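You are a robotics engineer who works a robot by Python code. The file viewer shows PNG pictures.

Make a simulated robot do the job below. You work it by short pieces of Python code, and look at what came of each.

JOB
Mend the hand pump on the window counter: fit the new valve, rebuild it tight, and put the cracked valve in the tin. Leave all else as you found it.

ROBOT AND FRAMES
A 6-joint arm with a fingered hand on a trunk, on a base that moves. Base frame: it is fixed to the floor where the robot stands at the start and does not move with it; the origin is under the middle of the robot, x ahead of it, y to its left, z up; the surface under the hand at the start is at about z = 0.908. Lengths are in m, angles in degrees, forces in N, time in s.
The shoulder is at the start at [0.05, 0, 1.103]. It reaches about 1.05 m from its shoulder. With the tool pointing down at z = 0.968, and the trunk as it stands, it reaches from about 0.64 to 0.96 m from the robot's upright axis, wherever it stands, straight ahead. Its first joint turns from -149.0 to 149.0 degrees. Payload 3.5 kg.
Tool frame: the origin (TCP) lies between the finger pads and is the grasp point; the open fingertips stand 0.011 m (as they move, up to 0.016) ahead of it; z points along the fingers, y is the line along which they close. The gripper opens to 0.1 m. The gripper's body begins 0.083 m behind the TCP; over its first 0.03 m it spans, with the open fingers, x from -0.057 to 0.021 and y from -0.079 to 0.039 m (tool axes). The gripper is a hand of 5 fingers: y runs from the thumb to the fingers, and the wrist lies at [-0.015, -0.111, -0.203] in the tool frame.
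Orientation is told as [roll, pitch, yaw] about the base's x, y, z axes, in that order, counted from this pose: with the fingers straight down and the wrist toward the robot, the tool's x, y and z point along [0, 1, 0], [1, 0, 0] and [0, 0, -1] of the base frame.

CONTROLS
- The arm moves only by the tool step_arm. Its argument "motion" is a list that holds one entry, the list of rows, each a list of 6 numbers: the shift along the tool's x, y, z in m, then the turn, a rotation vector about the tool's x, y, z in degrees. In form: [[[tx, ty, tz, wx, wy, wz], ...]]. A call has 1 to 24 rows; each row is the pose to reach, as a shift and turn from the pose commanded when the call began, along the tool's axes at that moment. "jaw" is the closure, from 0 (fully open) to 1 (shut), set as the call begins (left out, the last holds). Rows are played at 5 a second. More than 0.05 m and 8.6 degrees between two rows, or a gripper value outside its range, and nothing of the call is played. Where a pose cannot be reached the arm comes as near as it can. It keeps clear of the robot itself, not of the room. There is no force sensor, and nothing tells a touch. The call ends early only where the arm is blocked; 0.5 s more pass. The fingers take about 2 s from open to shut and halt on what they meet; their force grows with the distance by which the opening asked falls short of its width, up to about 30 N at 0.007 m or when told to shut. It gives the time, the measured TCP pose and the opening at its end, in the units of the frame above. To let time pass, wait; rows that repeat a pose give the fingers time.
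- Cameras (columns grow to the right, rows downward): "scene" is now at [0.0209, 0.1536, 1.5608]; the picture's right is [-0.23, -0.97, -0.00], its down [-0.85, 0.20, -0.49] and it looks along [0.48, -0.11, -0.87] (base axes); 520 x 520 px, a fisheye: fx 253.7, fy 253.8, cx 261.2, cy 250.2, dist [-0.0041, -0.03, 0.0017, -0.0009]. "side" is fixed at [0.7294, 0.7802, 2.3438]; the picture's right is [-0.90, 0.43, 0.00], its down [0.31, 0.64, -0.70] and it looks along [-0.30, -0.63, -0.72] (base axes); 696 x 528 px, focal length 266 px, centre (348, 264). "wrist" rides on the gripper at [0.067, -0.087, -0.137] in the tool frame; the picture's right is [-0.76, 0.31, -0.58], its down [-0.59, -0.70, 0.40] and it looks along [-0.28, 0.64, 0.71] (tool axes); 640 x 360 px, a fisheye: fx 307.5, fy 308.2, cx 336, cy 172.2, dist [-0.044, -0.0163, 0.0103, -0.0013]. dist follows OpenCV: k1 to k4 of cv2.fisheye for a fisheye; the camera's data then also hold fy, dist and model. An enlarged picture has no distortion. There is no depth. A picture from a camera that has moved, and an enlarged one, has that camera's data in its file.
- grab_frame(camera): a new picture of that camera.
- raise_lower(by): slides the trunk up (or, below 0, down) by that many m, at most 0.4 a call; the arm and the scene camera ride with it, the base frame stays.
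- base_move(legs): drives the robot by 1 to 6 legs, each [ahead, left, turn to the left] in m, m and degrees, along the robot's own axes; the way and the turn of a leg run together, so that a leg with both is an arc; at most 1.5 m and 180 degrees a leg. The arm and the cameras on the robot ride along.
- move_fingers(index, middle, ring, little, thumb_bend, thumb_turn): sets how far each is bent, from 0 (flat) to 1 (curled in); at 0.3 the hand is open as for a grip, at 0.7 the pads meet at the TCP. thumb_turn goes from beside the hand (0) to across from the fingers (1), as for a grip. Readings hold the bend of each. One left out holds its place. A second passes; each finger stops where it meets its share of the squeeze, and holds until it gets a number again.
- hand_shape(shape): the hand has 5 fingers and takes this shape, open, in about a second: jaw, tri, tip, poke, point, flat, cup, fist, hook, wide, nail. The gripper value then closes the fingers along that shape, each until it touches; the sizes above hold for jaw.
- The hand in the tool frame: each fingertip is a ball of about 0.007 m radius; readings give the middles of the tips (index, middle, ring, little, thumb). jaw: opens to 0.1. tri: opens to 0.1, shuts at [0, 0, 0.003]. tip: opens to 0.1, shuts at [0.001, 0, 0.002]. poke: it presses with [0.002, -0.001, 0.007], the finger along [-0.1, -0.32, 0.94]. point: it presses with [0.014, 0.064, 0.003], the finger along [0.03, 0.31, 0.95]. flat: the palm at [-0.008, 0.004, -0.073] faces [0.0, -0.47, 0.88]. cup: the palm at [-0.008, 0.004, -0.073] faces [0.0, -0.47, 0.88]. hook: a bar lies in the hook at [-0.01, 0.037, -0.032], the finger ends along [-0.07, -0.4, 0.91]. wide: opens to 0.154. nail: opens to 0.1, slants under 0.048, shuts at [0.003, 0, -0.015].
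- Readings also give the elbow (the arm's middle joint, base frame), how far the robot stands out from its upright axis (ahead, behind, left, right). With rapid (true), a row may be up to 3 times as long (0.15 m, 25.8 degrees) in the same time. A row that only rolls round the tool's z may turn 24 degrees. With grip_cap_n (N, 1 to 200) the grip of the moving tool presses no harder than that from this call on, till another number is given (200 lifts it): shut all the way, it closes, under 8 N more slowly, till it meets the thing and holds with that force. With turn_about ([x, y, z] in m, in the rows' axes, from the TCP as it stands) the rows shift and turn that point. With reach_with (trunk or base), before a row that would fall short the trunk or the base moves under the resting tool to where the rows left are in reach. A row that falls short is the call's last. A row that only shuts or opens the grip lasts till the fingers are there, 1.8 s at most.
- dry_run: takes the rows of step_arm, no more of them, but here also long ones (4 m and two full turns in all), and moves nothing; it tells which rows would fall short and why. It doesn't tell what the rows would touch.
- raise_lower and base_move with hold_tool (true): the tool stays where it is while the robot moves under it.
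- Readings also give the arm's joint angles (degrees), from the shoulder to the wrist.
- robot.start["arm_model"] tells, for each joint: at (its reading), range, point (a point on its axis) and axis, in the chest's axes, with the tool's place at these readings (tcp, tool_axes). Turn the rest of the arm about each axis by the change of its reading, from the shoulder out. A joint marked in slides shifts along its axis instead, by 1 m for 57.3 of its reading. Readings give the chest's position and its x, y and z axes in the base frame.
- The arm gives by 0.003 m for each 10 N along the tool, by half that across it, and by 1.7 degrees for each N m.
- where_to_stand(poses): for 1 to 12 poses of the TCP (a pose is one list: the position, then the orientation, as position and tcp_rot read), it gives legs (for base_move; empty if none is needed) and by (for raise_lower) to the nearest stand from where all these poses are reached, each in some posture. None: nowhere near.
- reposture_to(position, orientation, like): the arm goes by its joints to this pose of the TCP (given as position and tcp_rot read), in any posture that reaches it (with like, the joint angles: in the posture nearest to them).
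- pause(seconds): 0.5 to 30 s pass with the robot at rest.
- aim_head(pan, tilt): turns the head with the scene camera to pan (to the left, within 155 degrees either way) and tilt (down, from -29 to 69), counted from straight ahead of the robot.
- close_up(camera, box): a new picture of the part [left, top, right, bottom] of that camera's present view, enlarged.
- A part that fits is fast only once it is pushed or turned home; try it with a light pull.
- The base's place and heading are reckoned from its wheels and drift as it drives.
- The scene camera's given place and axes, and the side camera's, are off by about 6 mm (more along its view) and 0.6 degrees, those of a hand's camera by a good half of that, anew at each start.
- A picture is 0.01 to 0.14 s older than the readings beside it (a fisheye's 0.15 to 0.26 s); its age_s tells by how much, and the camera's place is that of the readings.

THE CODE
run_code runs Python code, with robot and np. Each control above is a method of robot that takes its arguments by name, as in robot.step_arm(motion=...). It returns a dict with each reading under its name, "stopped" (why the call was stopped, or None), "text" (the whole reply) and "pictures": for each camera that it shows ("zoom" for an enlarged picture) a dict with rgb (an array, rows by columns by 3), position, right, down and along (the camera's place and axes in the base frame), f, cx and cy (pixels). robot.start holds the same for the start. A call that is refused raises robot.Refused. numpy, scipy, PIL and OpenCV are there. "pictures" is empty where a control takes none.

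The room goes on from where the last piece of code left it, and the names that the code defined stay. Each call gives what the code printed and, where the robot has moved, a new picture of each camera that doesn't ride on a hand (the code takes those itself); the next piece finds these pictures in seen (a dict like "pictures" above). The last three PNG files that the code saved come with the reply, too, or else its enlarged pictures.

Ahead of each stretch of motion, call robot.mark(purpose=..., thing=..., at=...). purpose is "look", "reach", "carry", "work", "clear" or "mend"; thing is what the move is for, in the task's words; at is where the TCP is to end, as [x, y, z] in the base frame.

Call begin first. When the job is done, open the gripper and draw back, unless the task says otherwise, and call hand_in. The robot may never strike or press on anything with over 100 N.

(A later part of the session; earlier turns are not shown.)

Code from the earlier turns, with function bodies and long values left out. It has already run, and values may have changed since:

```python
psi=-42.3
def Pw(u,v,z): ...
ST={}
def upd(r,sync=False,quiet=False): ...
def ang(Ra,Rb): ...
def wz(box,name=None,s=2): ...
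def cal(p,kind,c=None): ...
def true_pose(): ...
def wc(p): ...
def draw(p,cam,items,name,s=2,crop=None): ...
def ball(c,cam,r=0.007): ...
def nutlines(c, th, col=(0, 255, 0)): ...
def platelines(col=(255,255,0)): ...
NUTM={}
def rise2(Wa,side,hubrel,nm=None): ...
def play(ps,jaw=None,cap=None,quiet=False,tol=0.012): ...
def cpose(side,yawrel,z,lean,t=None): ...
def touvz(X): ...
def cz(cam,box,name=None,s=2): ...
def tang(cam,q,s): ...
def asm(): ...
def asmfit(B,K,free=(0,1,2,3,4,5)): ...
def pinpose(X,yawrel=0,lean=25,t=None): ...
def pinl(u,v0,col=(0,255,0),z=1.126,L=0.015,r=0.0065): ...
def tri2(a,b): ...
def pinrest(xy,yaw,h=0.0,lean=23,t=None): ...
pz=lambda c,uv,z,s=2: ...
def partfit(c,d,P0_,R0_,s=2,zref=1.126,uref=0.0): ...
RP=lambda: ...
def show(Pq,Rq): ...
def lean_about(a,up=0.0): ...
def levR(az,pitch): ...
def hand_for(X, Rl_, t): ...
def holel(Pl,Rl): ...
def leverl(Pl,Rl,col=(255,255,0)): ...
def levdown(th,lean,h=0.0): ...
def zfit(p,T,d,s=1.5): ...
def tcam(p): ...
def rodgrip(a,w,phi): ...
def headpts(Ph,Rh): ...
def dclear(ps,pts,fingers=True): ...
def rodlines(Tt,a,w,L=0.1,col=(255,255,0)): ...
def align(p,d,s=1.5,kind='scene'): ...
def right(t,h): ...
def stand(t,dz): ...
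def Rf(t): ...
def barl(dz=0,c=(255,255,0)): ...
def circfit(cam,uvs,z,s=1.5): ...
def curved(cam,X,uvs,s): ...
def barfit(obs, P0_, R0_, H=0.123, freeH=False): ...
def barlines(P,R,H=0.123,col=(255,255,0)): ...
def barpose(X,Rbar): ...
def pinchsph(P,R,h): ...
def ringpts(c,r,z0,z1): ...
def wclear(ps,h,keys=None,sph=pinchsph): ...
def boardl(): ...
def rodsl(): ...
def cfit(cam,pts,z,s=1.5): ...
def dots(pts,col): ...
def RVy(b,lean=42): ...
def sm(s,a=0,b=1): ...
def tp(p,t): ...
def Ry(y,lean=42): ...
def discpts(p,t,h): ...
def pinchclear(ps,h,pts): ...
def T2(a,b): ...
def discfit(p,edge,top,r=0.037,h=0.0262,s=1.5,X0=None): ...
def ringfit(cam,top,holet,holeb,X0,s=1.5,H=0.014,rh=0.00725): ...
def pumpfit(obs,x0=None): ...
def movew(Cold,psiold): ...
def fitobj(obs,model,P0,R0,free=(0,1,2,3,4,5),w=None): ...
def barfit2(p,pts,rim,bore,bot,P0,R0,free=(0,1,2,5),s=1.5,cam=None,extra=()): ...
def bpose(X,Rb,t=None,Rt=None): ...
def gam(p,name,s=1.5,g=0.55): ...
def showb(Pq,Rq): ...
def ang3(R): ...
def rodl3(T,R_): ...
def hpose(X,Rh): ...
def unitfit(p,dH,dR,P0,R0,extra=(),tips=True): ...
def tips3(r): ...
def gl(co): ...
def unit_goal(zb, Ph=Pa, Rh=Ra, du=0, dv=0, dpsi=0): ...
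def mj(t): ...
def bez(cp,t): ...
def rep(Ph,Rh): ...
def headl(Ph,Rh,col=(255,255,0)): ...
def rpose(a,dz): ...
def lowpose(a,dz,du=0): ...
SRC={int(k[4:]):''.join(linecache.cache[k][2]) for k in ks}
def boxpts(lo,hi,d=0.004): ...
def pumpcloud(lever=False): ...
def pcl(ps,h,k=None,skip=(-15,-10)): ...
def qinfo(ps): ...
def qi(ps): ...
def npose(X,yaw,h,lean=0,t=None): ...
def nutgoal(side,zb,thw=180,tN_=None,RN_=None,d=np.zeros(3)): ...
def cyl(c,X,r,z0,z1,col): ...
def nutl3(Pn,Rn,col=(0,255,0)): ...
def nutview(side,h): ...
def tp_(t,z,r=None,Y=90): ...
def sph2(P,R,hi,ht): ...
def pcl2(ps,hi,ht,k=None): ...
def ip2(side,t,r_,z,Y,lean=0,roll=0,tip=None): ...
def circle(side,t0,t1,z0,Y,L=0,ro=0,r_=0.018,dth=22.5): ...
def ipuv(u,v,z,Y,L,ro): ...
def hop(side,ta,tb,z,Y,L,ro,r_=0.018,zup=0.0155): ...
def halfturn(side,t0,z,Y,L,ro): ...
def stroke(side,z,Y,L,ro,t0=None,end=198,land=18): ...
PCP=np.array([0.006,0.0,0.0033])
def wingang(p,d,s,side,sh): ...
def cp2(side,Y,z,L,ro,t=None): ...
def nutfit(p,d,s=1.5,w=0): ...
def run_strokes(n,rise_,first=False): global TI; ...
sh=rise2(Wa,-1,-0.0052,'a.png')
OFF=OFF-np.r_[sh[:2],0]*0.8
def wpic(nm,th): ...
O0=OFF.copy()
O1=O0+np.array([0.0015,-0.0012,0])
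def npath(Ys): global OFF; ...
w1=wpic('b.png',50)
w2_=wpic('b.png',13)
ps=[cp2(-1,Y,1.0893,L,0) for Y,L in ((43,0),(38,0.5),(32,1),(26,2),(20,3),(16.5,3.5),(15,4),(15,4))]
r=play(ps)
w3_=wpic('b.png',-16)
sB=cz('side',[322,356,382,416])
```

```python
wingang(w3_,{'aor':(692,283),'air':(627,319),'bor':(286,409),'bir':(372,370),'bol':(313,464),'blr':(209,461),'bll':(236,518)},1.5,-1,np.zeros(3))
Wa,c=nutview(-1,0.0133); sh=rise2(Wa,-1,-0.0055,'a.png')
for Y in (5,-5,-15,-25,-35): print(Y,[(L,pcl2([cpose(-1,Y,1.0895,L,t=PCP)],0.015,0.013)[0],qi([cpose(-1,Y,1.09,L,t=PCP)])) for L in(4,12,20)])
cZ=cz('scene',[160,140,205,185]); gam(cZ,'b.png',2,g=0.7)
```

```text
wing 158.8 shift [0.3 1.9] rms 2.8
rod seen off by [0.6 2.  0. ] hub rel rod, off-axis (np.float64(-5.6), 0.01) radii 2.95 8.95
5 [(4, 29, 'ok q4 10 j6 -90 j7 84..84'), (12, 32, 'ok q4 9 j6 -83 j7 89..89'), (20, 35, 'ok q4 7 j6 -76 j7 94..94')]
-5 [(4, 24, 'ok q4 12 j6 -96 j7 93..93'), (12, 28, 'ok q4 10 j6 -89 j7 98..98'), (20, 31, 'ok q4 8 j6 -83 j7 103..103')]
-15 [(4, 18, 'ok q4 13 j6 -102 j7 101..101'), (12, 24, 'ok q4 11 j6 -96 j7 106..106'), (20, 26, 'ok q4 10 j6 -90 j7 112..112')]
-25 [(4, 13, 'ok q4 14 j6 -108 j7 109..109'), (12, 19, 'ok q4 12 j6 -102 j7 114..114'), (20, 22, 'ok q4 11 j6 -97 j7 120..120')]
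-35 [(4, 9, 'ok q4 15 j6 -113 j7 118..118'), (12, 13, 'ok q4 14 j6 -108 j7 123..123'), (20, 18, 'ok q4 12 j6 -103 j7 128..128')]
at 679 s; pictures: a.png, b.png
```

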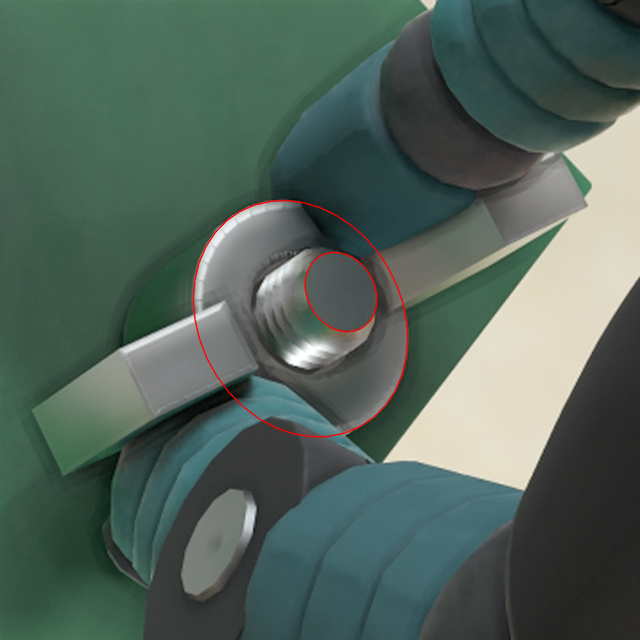

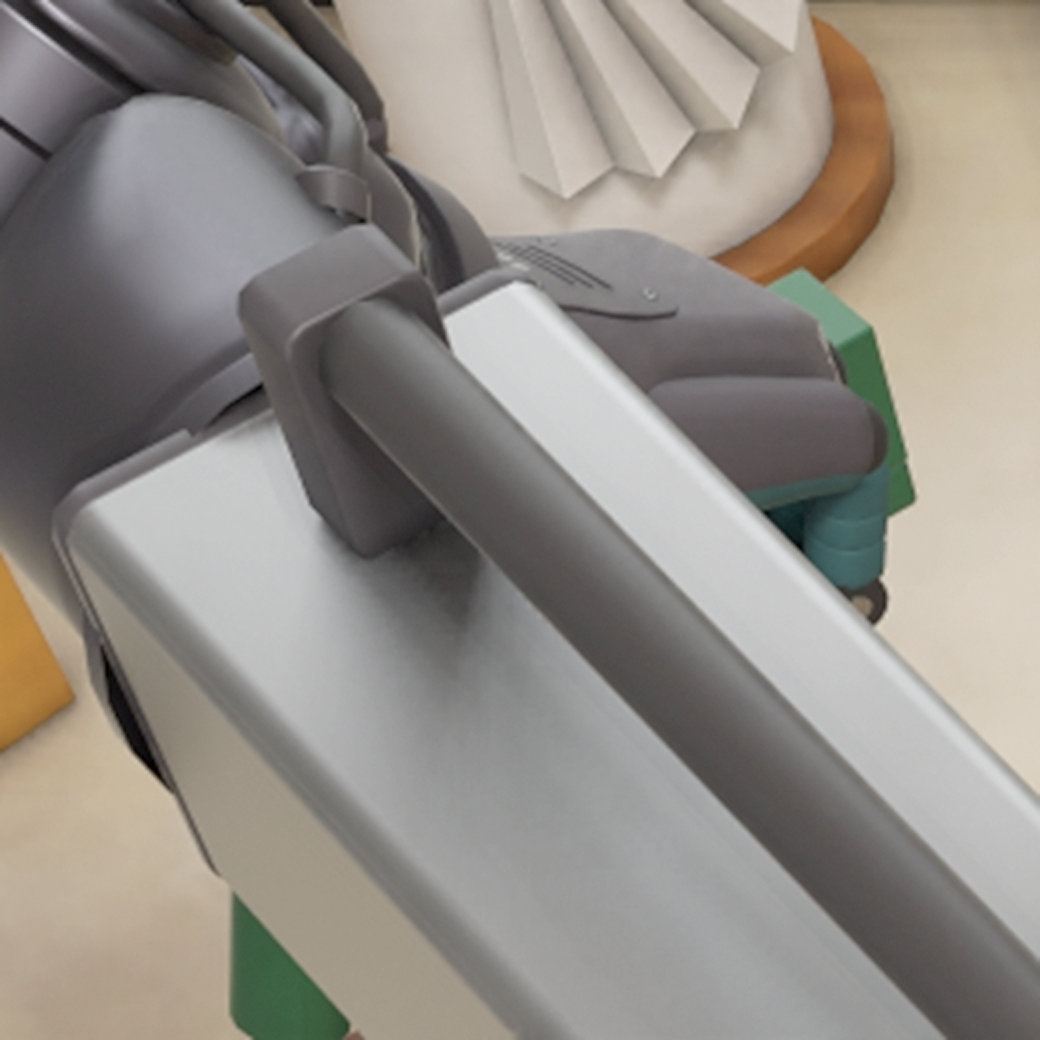

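```python
import inspect, linecache
lc=[k for k in linecache.cache.keys() if not k.startswith('/')]
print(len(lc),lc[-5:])
import re
def num(k):
    m=re.findall(r'\d+',k); return int(m[-1]) if m else -1
for k in sorted(lc,key=num):
    try: SRC[num(k)]=''.join(linecache.cache[k][2])
    except Exception as e: pass
ks=sorted(SRC.keys()); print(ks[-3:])
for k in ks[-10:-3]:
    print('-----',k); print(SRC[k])
```

```text
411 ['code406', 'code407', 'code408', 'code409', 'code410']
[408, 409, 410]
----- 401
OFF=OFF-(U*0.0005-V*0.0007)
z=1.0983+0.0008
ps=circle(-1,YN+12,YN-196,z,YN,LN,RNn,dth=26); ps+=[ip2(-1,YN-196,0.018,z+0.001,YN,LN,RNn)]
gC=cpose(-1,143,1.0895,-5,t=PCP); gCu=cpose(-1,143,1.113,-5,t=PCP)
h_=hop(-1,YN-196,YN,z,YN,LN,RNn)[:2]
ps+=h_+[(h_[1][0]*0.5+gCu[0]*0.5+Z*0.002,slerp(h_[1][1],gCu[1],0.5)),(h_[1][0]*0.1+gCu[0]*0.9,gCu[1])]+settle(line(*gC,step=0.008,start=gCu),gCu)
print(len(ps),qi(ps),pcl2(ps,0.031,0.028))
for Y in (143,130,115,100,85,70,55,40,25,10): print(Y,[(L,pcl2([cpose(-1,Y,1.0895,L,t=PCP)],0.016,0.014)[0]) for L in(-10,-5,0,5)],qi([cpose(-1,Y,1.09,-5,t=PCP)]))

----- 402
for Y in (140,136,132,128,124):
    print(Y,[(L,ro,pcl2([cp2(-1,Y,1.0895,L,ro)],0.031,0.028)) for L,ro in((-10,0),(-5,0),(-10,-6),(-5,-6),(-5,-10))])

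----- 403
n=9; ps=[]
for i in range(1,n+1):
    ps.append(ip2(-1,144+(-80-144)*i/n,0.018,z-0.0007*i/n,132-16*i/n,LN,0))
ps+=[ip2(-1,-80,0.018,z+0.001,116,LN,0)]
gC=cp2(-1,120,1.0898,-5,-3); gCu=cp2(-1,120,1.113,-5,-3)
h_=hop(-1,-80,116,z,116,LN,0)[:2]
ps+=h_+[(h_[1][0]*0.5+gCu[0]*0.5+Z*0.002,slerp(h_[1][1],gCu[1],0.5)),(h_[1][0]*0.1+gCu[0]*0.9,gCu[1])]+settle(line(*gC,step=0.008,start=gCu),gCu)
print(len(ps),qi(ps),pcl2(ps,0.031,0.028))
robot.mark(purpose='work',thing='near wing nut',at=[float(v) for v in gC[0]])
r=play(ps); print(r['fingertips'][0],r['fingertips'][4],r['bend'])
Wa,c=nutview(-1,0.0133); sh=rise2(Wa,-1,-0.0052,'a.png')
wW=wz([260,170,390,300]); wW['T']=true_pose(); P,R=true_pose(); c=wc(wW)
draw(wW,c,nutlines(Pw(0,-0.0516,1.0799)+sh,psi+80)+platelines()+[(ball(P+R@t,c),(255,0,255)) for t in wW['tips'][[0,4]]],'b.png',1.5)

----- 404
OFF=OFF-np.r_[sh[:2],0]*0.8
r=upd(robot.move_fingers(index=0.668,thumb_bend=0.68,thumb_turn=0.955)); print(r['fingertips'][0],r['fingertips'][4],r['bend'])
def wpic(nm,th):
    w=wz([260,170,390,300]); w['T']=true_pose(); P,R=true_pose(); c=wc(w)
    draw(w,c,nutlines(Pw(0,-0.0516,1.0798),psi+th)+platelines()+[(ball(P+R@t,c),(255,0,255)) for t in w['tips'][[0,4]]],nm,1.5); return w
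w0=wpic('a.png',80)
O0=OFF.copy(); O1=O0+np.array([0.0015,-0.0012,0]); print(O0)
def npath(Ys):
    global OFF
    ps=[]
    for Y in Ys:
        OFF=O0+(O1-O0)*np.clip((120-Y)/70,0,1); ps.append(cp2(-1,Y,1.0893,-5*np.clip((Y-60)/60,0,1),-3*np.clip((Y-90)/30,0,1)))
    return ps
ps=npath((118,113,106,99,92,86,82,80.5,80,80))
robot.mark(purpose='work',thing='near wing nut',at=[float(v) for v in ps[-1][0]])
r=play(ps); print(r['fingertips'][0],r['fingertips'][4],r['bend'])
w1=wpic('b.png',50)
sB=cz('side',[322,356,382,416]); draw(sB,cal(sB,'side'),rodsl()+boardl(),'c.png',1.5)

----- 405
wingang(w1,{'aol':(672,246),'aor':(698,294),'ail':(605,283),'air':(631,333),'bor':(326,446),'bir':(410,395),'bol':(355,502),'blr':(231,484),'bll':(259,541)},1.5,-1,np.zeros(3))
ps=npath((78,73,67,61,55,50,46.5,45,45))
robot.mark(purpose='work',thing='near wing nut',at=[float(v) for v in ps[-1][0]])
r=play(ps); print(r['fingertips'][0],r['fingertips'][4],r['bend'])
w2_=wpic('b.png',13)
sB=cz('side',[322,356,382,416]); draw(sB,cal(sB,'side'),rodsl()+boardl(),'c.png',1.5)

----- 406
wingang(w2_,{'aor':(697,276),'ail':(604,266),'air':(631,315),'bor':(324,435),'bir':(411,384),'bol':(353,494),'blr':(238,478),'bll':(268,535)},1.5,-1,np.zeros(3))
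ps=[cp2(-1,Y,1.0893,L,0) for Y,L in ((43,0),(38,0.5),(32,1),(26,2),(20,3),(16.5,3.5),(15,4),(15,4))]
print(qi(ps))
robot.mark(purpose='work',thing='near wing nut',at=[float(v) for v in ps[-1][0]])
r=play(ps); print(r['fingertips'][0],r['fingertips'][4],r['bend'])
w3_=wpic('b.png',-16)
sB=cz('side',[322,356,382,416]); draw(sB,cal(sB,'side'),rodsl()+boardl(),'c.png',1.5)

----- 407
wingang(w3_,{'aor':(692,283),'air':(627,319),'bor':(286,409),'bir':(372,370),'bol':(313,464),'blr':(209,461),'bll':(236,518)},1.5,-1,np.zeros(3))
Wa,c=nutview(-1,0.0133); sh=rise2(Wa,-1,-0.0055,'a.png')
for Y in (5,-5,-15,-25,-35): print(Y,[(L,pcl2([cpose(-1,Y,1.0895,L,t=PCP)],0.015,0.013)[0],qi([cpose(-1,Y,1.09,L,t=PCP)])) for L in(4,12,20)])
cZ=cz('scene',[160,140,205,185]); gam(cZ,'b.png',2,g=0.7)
at 679 s; pictures: none, as the robot has not moved
```

```python
print(OFF,ST['q'])
ps=[cp2(-1,Y,1.0893,L,0) for Y,L in ((13,4.5),(8,6),(2,8),(-4,10),(-8.5,11.5),(-10,12),(-10,12))]
print(qi(ps))
robot.mark(purpose='work',thing='near wing nut',at=[float(v) for v in ps[-1][0]])
r=play(ps); print(r['fingertips'][0],r['fingertips'][4],r['bend'])
w4_=wpic('b.png',-45)
sB=cz('side',[322,356,382,416]); draw(sB,cal(sB,'side'),rodsl()+boardl(),'c.png',1.5)
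Wa,c=nutview(-1,0.0133); sh=rise2(Wa,-1,-0.0056,'a.png')
```

```text
[ 0.0025  0.0025 -0.0008] [-28.4  97.6   0.    9.4 -34.5 -83.9  75.7]
ok q4 11 j6 -93 j7 78..102
t 680.1 stop None pos [0.5035 0.2869 1.0916] rpy [11.9, -0.1, -36.7] gap 0.013 err mm [ 0.6  0.6 -0.5] deg [-0.14 -0.02  0.2 ] q [-30.4  96.7   0.   10.6 -38.6 -93.1 102.4] chest z 1.21
[0.0073, 0.0147, 0.0036] [0.0074, -0.0125, 0.0026] [0.63, 0.92, 0.94, 0.97, 0.66, 0.97]
rod seen off by [0.8 1.4 0. ] hub rel rod, off-axis (np.float64(-5.65), 0.01) radii 2.98 8.94
at 680 s; pictures: scene, side, b.png, c.png, a.png
```

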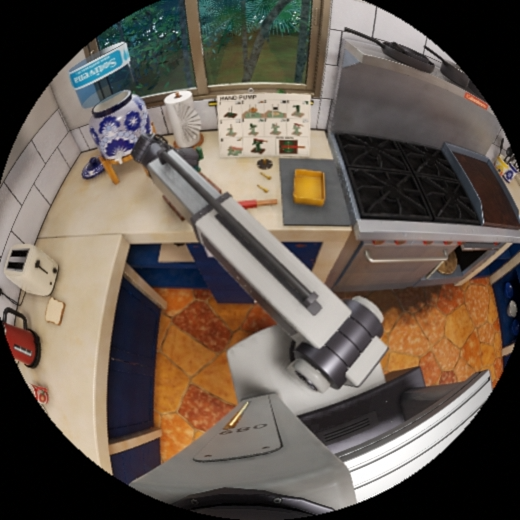

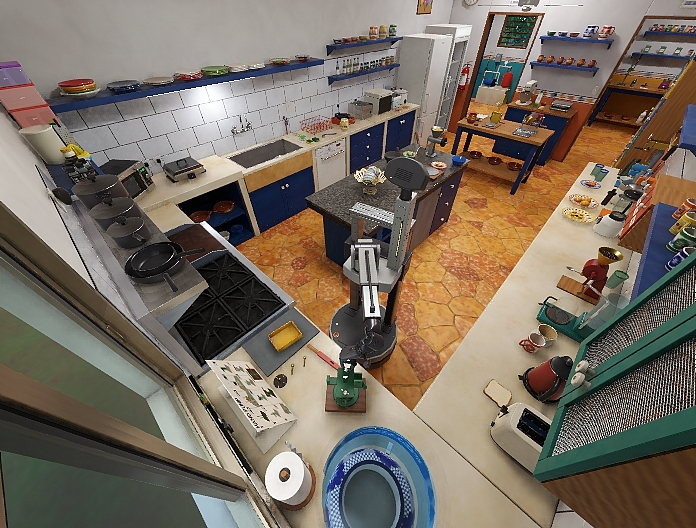

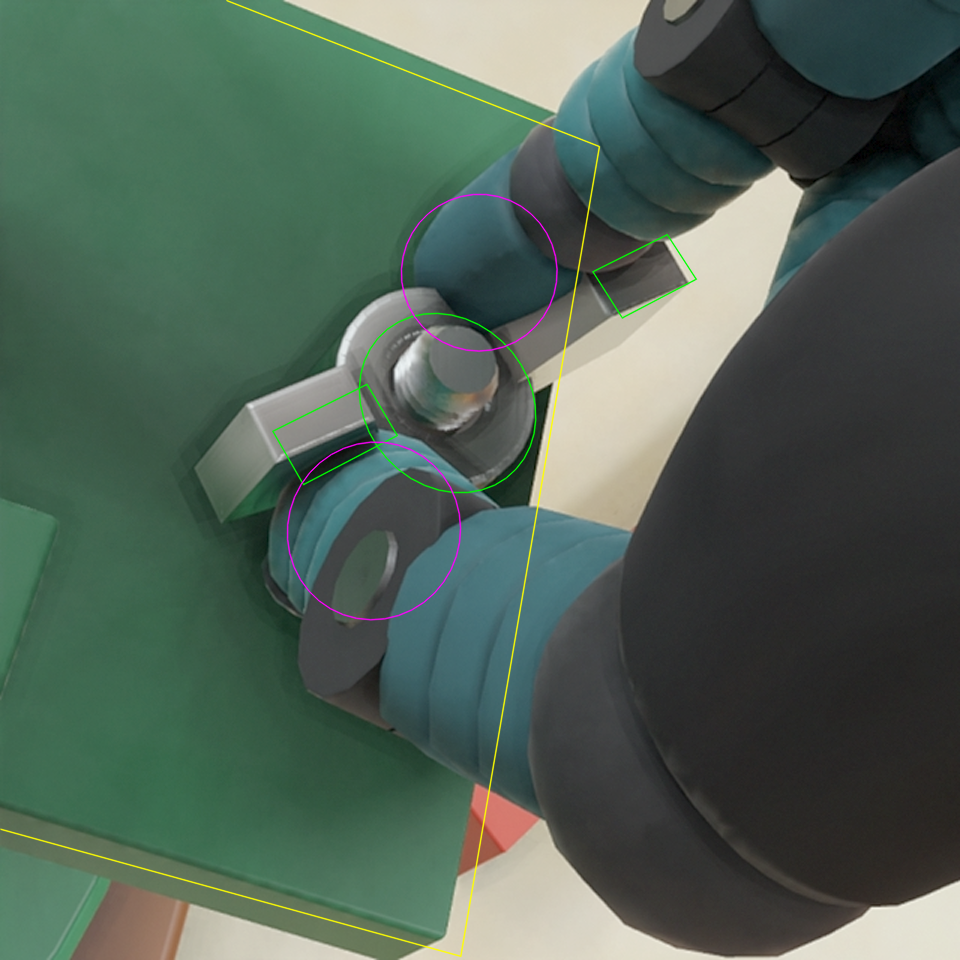

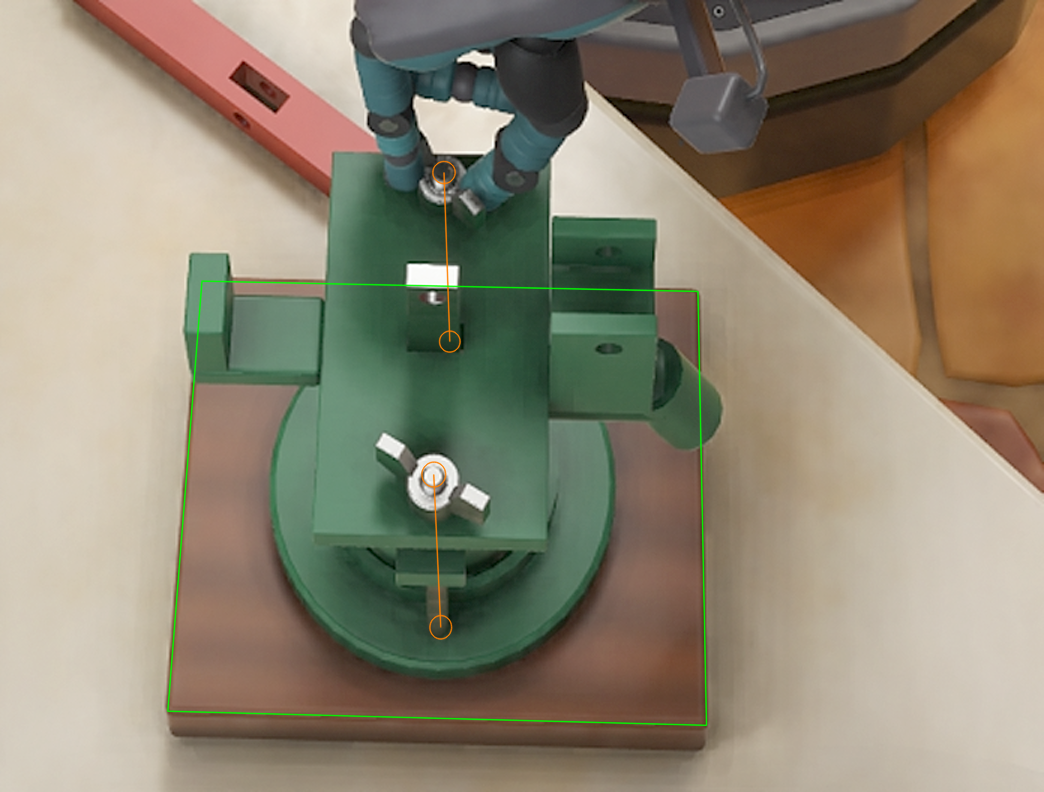

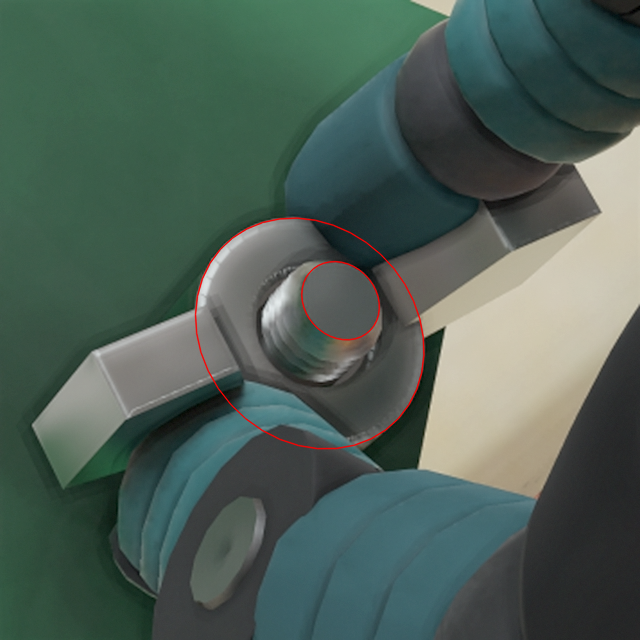

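```python
wingang(w4_,{'aor':(690,286),'air':(620,318),'aol':(667,240),'bor':(250,405),'bir':(339,365),'bol':(276,459),'blr':(196,468),'bll':(222,519)},1.5,-1,np.zeros(3))
print(NUTM)
for k in ks:
    if 'clutch' in SRC[k] or 'card' in SRC[k].lower(): print(k,end=' ')
cC=cz('scene',[215,88,315,163]); gam(cC,'a.png',1.5,g=1.0)
```

```text
wing 130.7 shift [0.3 1.3] rms 3.4
{'ail': array([0.0119, 0.0023, 0.0235]), 'aol': array([0.0207, 0.0023, 0.0235]), 'aor': array([ 0.0207, -0.0023,  0.0235]), 'air': array([ 0.0119, -0.0023,  0.0235]), 'a': array([0.0163, 0.    , 0.0235]), 'bil': array([-0.0119, -0.0023,  0.0235]), 'bol': array([-0.0207, -0.0023,  0.0235]), 'bor': array([-0.0207,  0.0023,  0.0235]), 'bir': array([-0.0119,  0.0023,  0.0235]), 'b': array([-0.0163,  0.    ,  0.0235]), 'hub': array([0.   , 0.   , 0.013]), 'all': array([0.0207, 0.0023, 0.009 ]), 'alr': array([ 0.0207, -0.0023,  0.009 ]), 'bll': array([-0.0207, -0.0023,  0.009 ]), 'blr': array([-0.0207,  0.0023,  0.009 ])}
1 14 16 19 94 117 235
at 680 s; pictures: a.png
```

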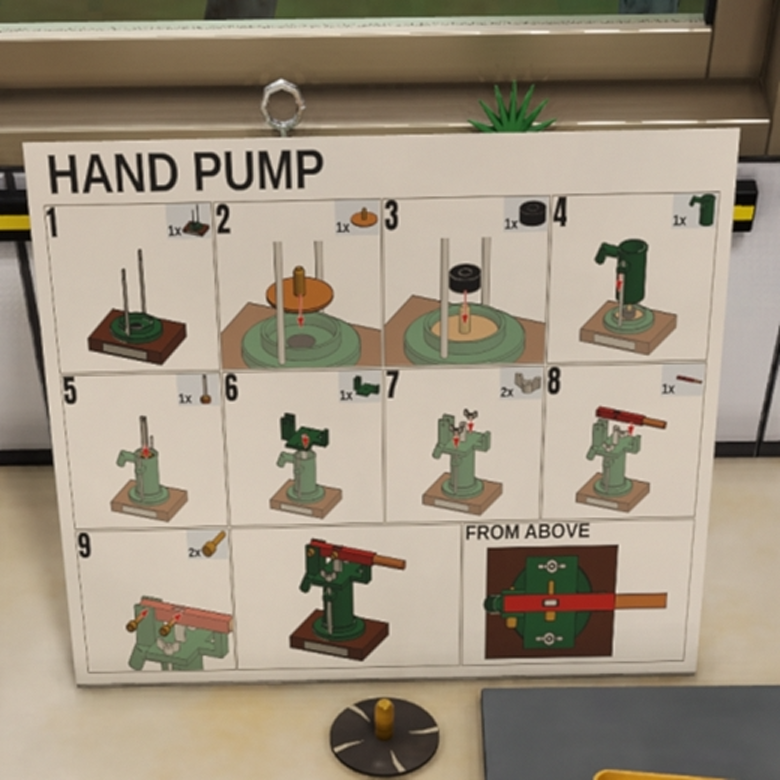

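```python
OFF=OFF-np.r_[sh[:2],0]*0.5
ps=[cp2(-1,Y,1.0893,L,0) for Y,L in ((-12,12.5),(-17,14),(-23,16),(-29,18),(-33.5,19.5),(-35,20),(-35,20))]
print(qi(ps),pcl2(ps[-1:],0.015,0.013))
robot.mark(purpose='work',thing='near wing nut',at=[float(v) for v in ps[-1][0]])
r=play(ps); print(r['fingertips'][0],r['fingertips'][4],r['bend'])
w5_=wpic('b.png',-74)
sB=cz('side',[322,356,382,416]); draw(sB,cal(sB,'side'),rodsl()+boardl(),'c.png',1.5)
Wa,c=nutview(-1,0.0133); sh=rise2(Wa,-1,-0.0057,'a.png')
```

```text
ok q4 12 j6 -103 j7 104..128 (18, 0, 7)
t 682.0 stop None pos [0.5008 0.2898 1.0903] rpy [20.0, -0.1, -61.4] gap 0.0123 err mm [-0.7  1.  -0.8] deg [-0.09 -0.05  0.5 ] q [ -32.2   95.6    0.    12.4  -41.2 -103.4  128. ] chest z 1.21
[0.0073, 0.0147, 0.0036] [0.0039, -0.0118, 0.0027] [0.63, 0.92, 0.94, 0.97, 0.66, 1.0]
rod seen off by [0.8 1.4 0. ] hub rel rod, off-axis (np.float64(-5.82), 0.03) radii 2.97 8.92
at 682 s; pictures: scene, side, b.png, c.png, a.png
```

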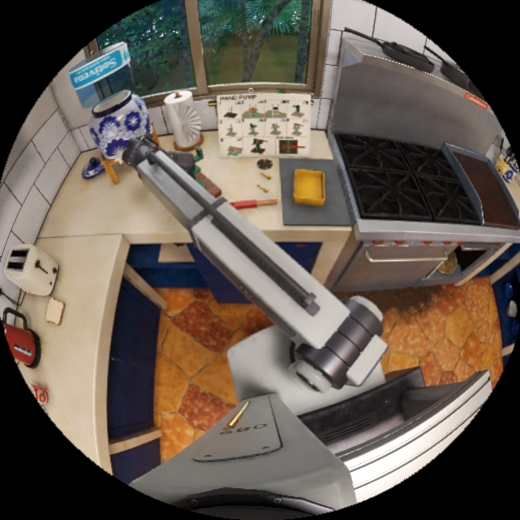

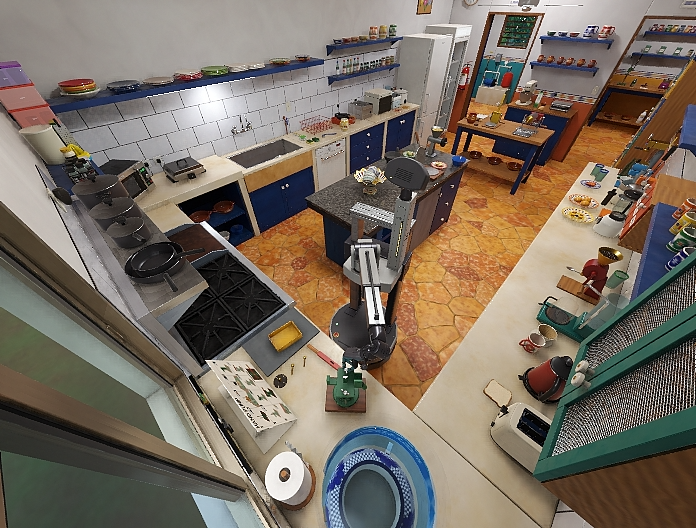

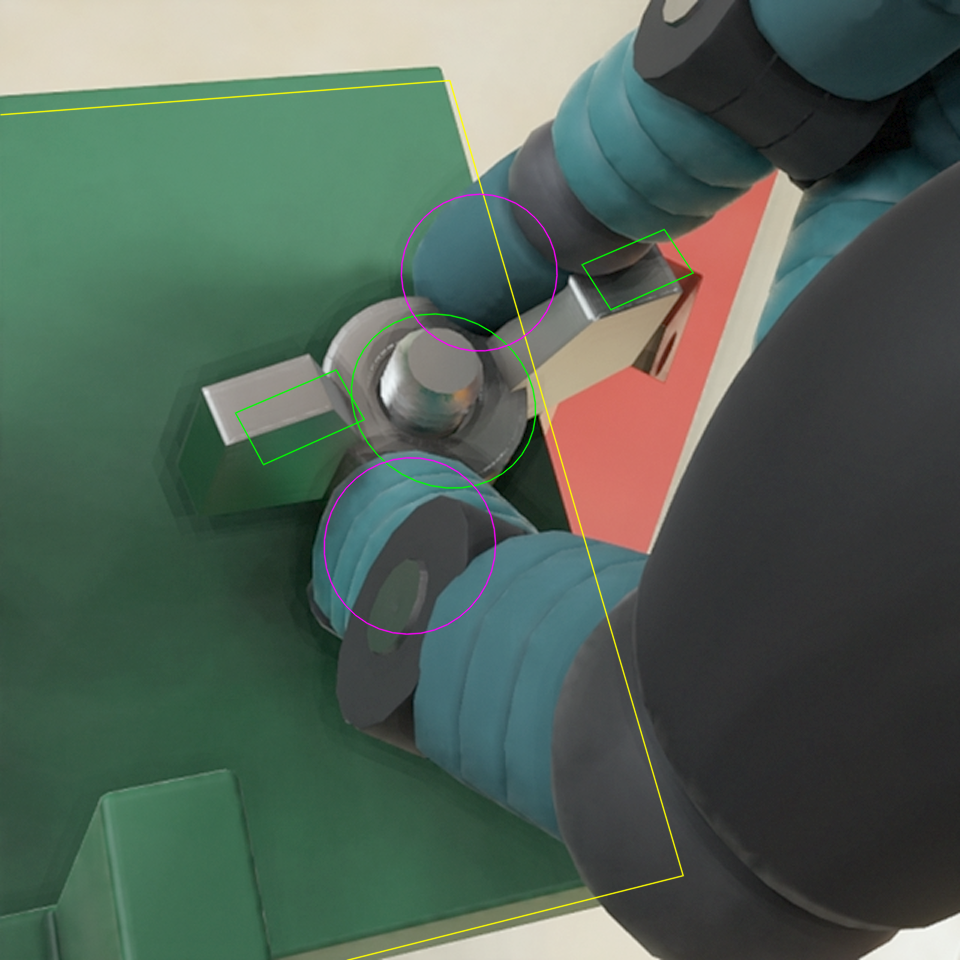

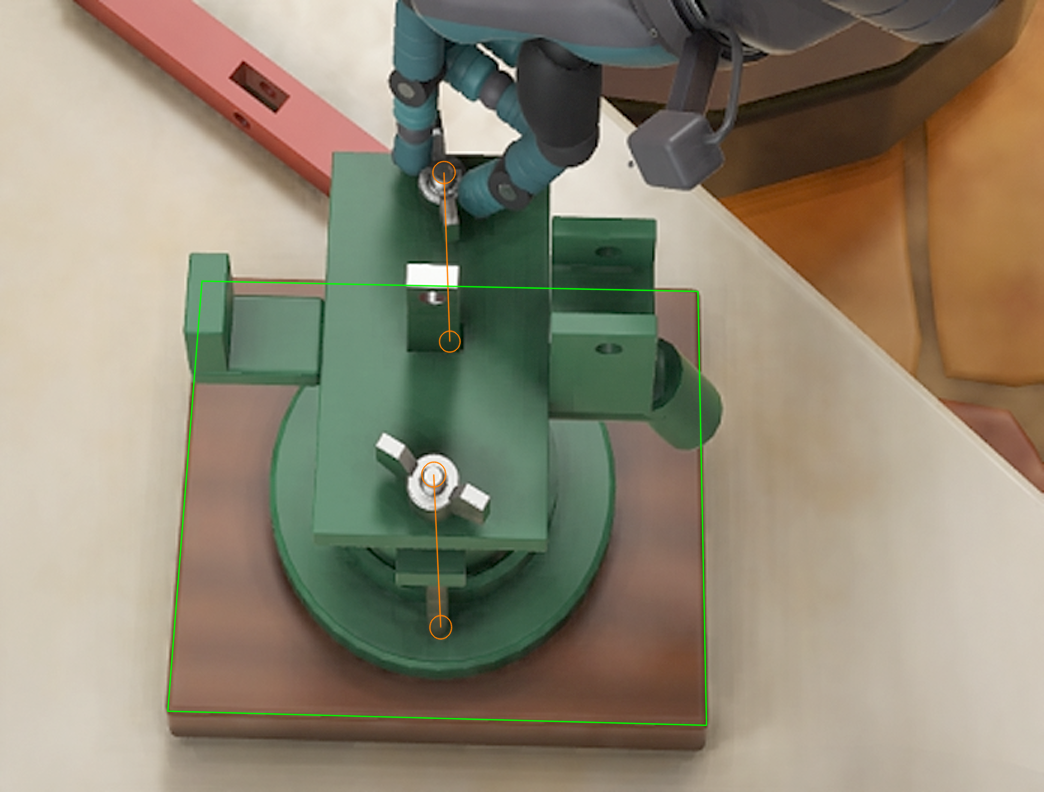

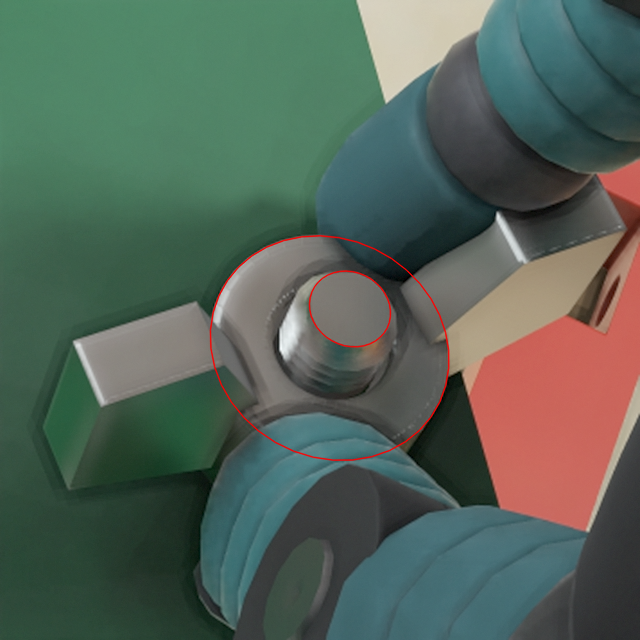

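```python
wingang(w5_,{'aor':(681,291),'air':(594,321),'ail':(570,279),'bor':(203,389),'bir':(308,355),'bol':(227,445),'bil':(334,410),'blr':(177,466),'bll':(203,514)},1.5,-1,np.zeros(3))
print(PCP)
for Y in (145,140,135,130,125,120):
    print(Y,[(L,ro,pcl2([cp2(-1,Y,1.0895,L,ro)],0.023,0.021)) for L,ro in((-10,0),(-5,0),(-10,-6),(-5,-6),(-5,-10))])
print(SRC[397]);print(SRC[398]);print(SRC[399])
```

```text
wing 100.5 shift [0.3 1.7] rms 2.6
[0.006  0.     0.0033]
145 [(-10, 0, (6, 0, 12)), (-5, 0, (3, 0, 12)), (-10, -6, (10, 0, 12)), (-5, -6, (6, 0, 12)), (-5, -10, (8, 0, 12))]
140 [(-10, 0, (7, 0, 12)), (-5, 0, (3, 0, 12)), (-10, -6, (10, 0, 12)), (-5, -6, (6, 0, 12)), (-5, -10, (9, 0, 12))]
135 [(-10, 0, (7, 0, 12)), (-5, 0, (4, 0, 12)), (-10, -6, (11, 0, 12)), (-5, -6, (7, 0, 12)), (-5, -10, (10, 0, 12))]
130 [(-10, 0, (6, 0, 2)), (-5, 0, (5, 0, 12)), (-10, -6, (11, 0, 2)), (-5, -6, (9, 0, 12)), (-5, -10, (12, 0, 12))]
125 [(-10, 0, (7, 0, 2)), (-5, 0, (6, 0, 12)), (-10, -6, (10, 0, 2)), (-5, -6, (11, 0, 12)), (-5, -10, (14, 0, 12))]
120 [(-10, 0, (8, 0, 2)), (-5, 0, (8, 0, 12)), (-10, -6, (11, 0, 2)), (-5, -6, (13, 0, 2)), (-5, -10, (15, 0, 2))]
rb=onz(ray(c,182,539,1.5),1.0798); d_=rb-Pw(0,-0.0516,1.0798); print(touvz(rb))
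OFF=OFF-d_
ps=[nutgoal(-1,z,THW) for z in (1.1006,1.0995,1.0980,1.0960,1.0940,1.0920,1.0910,1.0908)]
robot.mark(purpose='carry',thing='second wing nut onto the near tie rod',at=[float(v) for v in ps[-1][0]])
r=play(ps); print(r['fingertips'][0],r['fingertips'][4],r['bend'])
wN2=wz([280,195,360,275]); wN2['T']=true_pose(); c=wc(wN2); P,R=true_pose()
draw(wN2,c,nutl3(P+R@tN,R@RN)+cyl(c,Pw(0,-0.0516,1.09),0.004,1.0798,1.0984,(255,0,0))+platelines(),'a.png',1.5)
cZ=cz('scene',[176,155,200,179]); gam(cZ,'b.png',1.5,g=0.8)

print(pcl2([(ST['P'],ST['R'])],0.030,0.026),pcl2([(ST['P'],ST['R'])],0.036,0.026))
r=upd(robot.move_fingers(index=0.56,thumb_bend=0.54)); print(r['fingertips'][0],r['fingertips'][4],r['bend'])
Wa,c=nutview(-1,0.018); sh=rise2(Wa,-1,-0.0006,'a.png')
wW=wz([250,170,390,310]); wW['T']=true_pose(); P,R=true_pose(); c=wc(wW)
draw(wW,c,nutlines(Pw(0,-0.0516,ZN)+sh,psi+58)+platelines()+[(ball(P+R@t,c),(255,0,255)) for t in wW['tips'][[0,4]]],'b.png',1.5)

YN,LN,RNn=132,-4,0
TI=np.array([0.0060,0.0295,0.0042])
at 682 s; pictures: none, as the robot has not moved
```

```python
OA=OFF-np.r_[sh[:2],0]*0.5; OB=O0.copy(); print(OA,OB)
def backpath(Y0,L0,r0,Y1,L1,r1,OA,OB,side=-1,zu=1.1145,zd=1.0897):
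    global OFF
    n=int(np.ceil(abs(Y1-Y0)/8.0)); ps=[]
    OFF=OA.copy()
    for z in (1.093,1.101,1.110): ps.append(cp2(side,Y0,z,L0,r0))
    w=np.cumsum([0.4,0.8]+[1]*(n-1)+[0.6,0.25]); w/=w[-1]
    for t in w:
        OFF=OA+(OB-OA)*t; Y=Y0+(Y1-Y0)*t
        L=np.interp(Y,[-35,15,60,120,135],[20,4,0,-6,-8]) if side<0 else L0+(L1-L0)*t
        ro=np.interp(Y,[90,130],[0,r1]) if side<0 else 0
        ps.append(cp2(side,Y,zu,L,ro))
    for z in (1.109,1.101,1.094,1.0907,zd+0.0002,zd): ps.append(cp2(side,Y1,z,L,ro))
    return ps,L,ro
ps,L_,ro_=backpath(-35,20,0,128,-7,-5,OA,OB)
print(len(ps),qi(ps),pcl2(ps,0.027,0.023),L_,ro_,max(ang(a[1],b[1]) for a,b in zip(ps,ps[1:])))
```

```text
[ 0.0012  0.0016 -0.0008] [ 0.001   0.0037 -0.0008]
33 ok q4 13 j6 -104 j7 -61..128 (7, 32, 2) -7.066666666666666 -4.75 7.761052523939277
at 682 s; pictures: none, as the robot has not moved
```

```python
robot.mark(purpose='work',thing='near wing nut',at=[float(v) for v in ps[-1][0]])
r=upd(robot.move_fingers(index=0.585,thumb_bend=0.605,thumb_turn=0.955),quiet=True); print(r['fingertips'][0],r['fingertips'][4],r['bend'])
r=play(ps); print(r['fingertips'][0],r['fingertips'][4],r['bend'])
Wa,c=nutview(-1,0.0133); sh=rise2(Wa,-1,-0.0058,'a.png')
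w6_=wpic('b.png',100.5)
```

```text
[0.0069, 0.0268, 0.0044] [0.0061, -0.0218, 0.0021] [0.52, 0.92, 0.94, 0.97, 0.59, 0.97]
t 686.8 stop None pos [0.5112 0.2868 1.1179] rpy [-0.3, 0.3, 35.9] gap 0.0342 err mm [-0.5  0.5 -0.8] deg [-0.21  0.22  0.22] q [-22.2 100.6   0.    7.4 -13.7 -66.3  22.5] chest z 1.21
t 690.5 stop None pos [0.5129 0.2923 1.0946] rpy [-6.9, -4.5, 101.7] gap 0.0338 err mm [-0.9  1.1  0.1] deg [-0.25  0.14  0.03] q [-12.2  97.1   0.    8.6  31.5 -68.7 -60.9] chest z 1.21
[0.0067, 0.0277, 0.0052] [0.0059, -0.0215, 0.0036] [0.51, 0.92, 0.94, 0.97, 0.61, 0.98]
rod seen off by [0.6 1.2 0. ] hub rel rod, off-axis (np.float64(-5.79), 0.02) radii 2.96 8.98
at 690 s; pictures: scene, side, a.png, b.png
```

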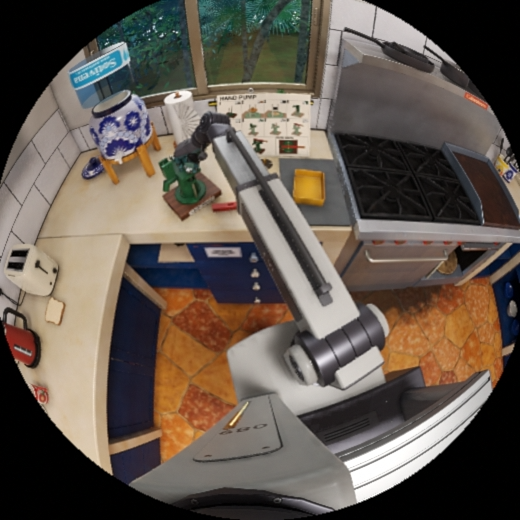

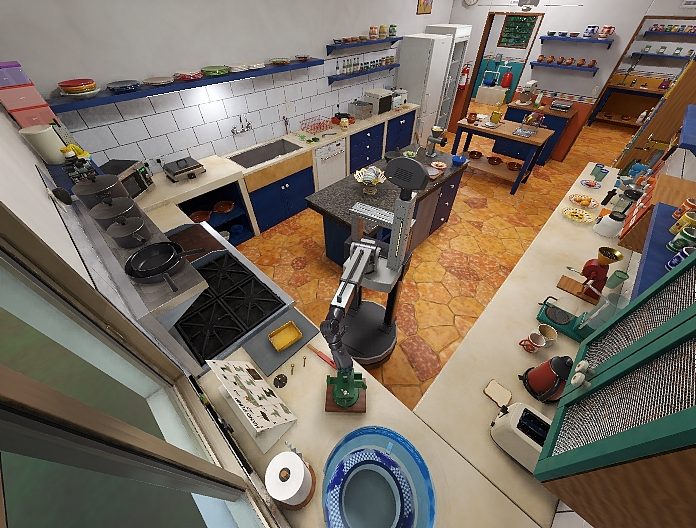

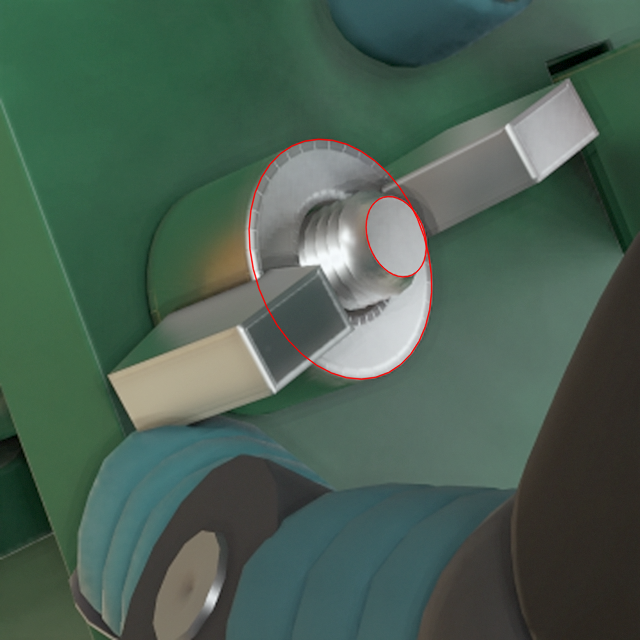

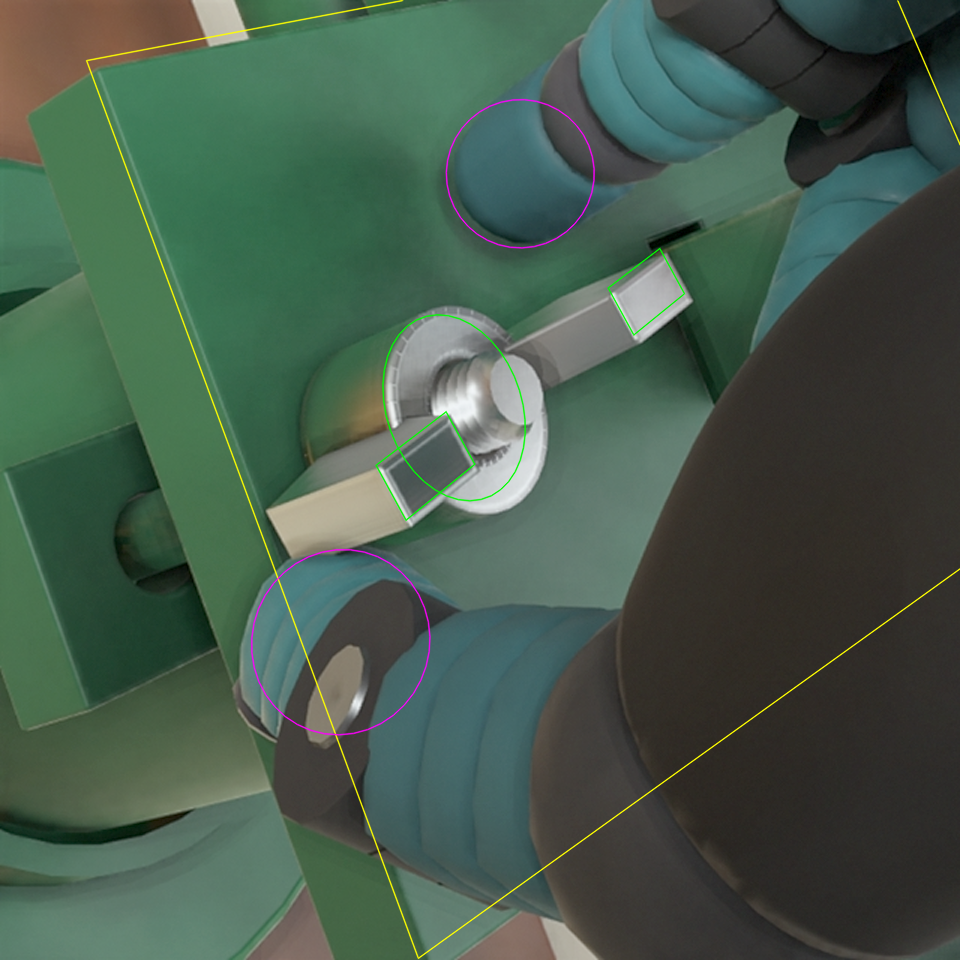

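```python
OFF=OFF-np.r_[sh[:2],0]*0.5
r=upd(robot.move_fingers(index=0.668,thumb_bend=0.68,thumb_turn=0.955),quiet=True); print(r['fingertips'][0],r['fingertips'][4],r['bend'])
w0=wpic('a.png',97)
O0=OFF.copy(); O1=O0+np.array([0.0010,-0.0012,0]); print(O0)
def npath(Ys):
    global OFF
    ps=[]
    for Y in Ys:
        OFF=O0+(O1-O0)*np.clip((128-Y)/70,0,1); ps.append(cp2(-1,Y,1.0893,np.interp(Y,[-35,15,60,120,135],[20,4,0,-6,-8]),np.interp(Y,[90,130],[0,-5])))
    return ps
ps=npath((126,121,114,107,100,93,87,83,81.5,81,81))
robot.mark(purpose='work',thing='near wing nut',at=[float(v) for v in ps[-1][0]])
r=play(ps); print(r['fingertips'][0],r['fingertips'][4],r['bend'])
w1=wpic('b.png',50)
sB=cz('side',[322,356,382,416]); draw(sB,cal(sB,'side'),rodsl()+boardl(),'c.png',1.5)
Wa,c=nutview(-1,0.0133); sh=rise2(Wa,-1,-0.0059)
```

```text
[0.0065, 0.0154, 0.0031] [0.0066, -0.0131, 0.0039] [0.65, 0.92, 0.94, 0.97, 0.67, 0.99]
[ 0.0005  0.0033 -0.0008]
t 694.1 stop None pos [0.5135 0.2872 1.0929] rpy [-2.2, 0.0, 54.2] gap 0.014 err mm [ 0.6 -0.9 -0.7] deg [-0.06 -0.08  0.1 ] q [-19.3  98.3   0.    7.2  -1.8 -61.2  -0.6] chest z 1.21
[0.0061, 0.0146, 0.0043] [0.0054, -0.0138, 0.005] [0.65, 0.92, 0.94, 0.97, 0.68, 0.98]
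rod seen off by [-0.8 -0.   0. ] hub rel rod, off-axis (np.float64(-6.12), 0.02) radii 2.95 9.0
at 694 s; pictures: scene, side, a.png, b.png, c.png
```

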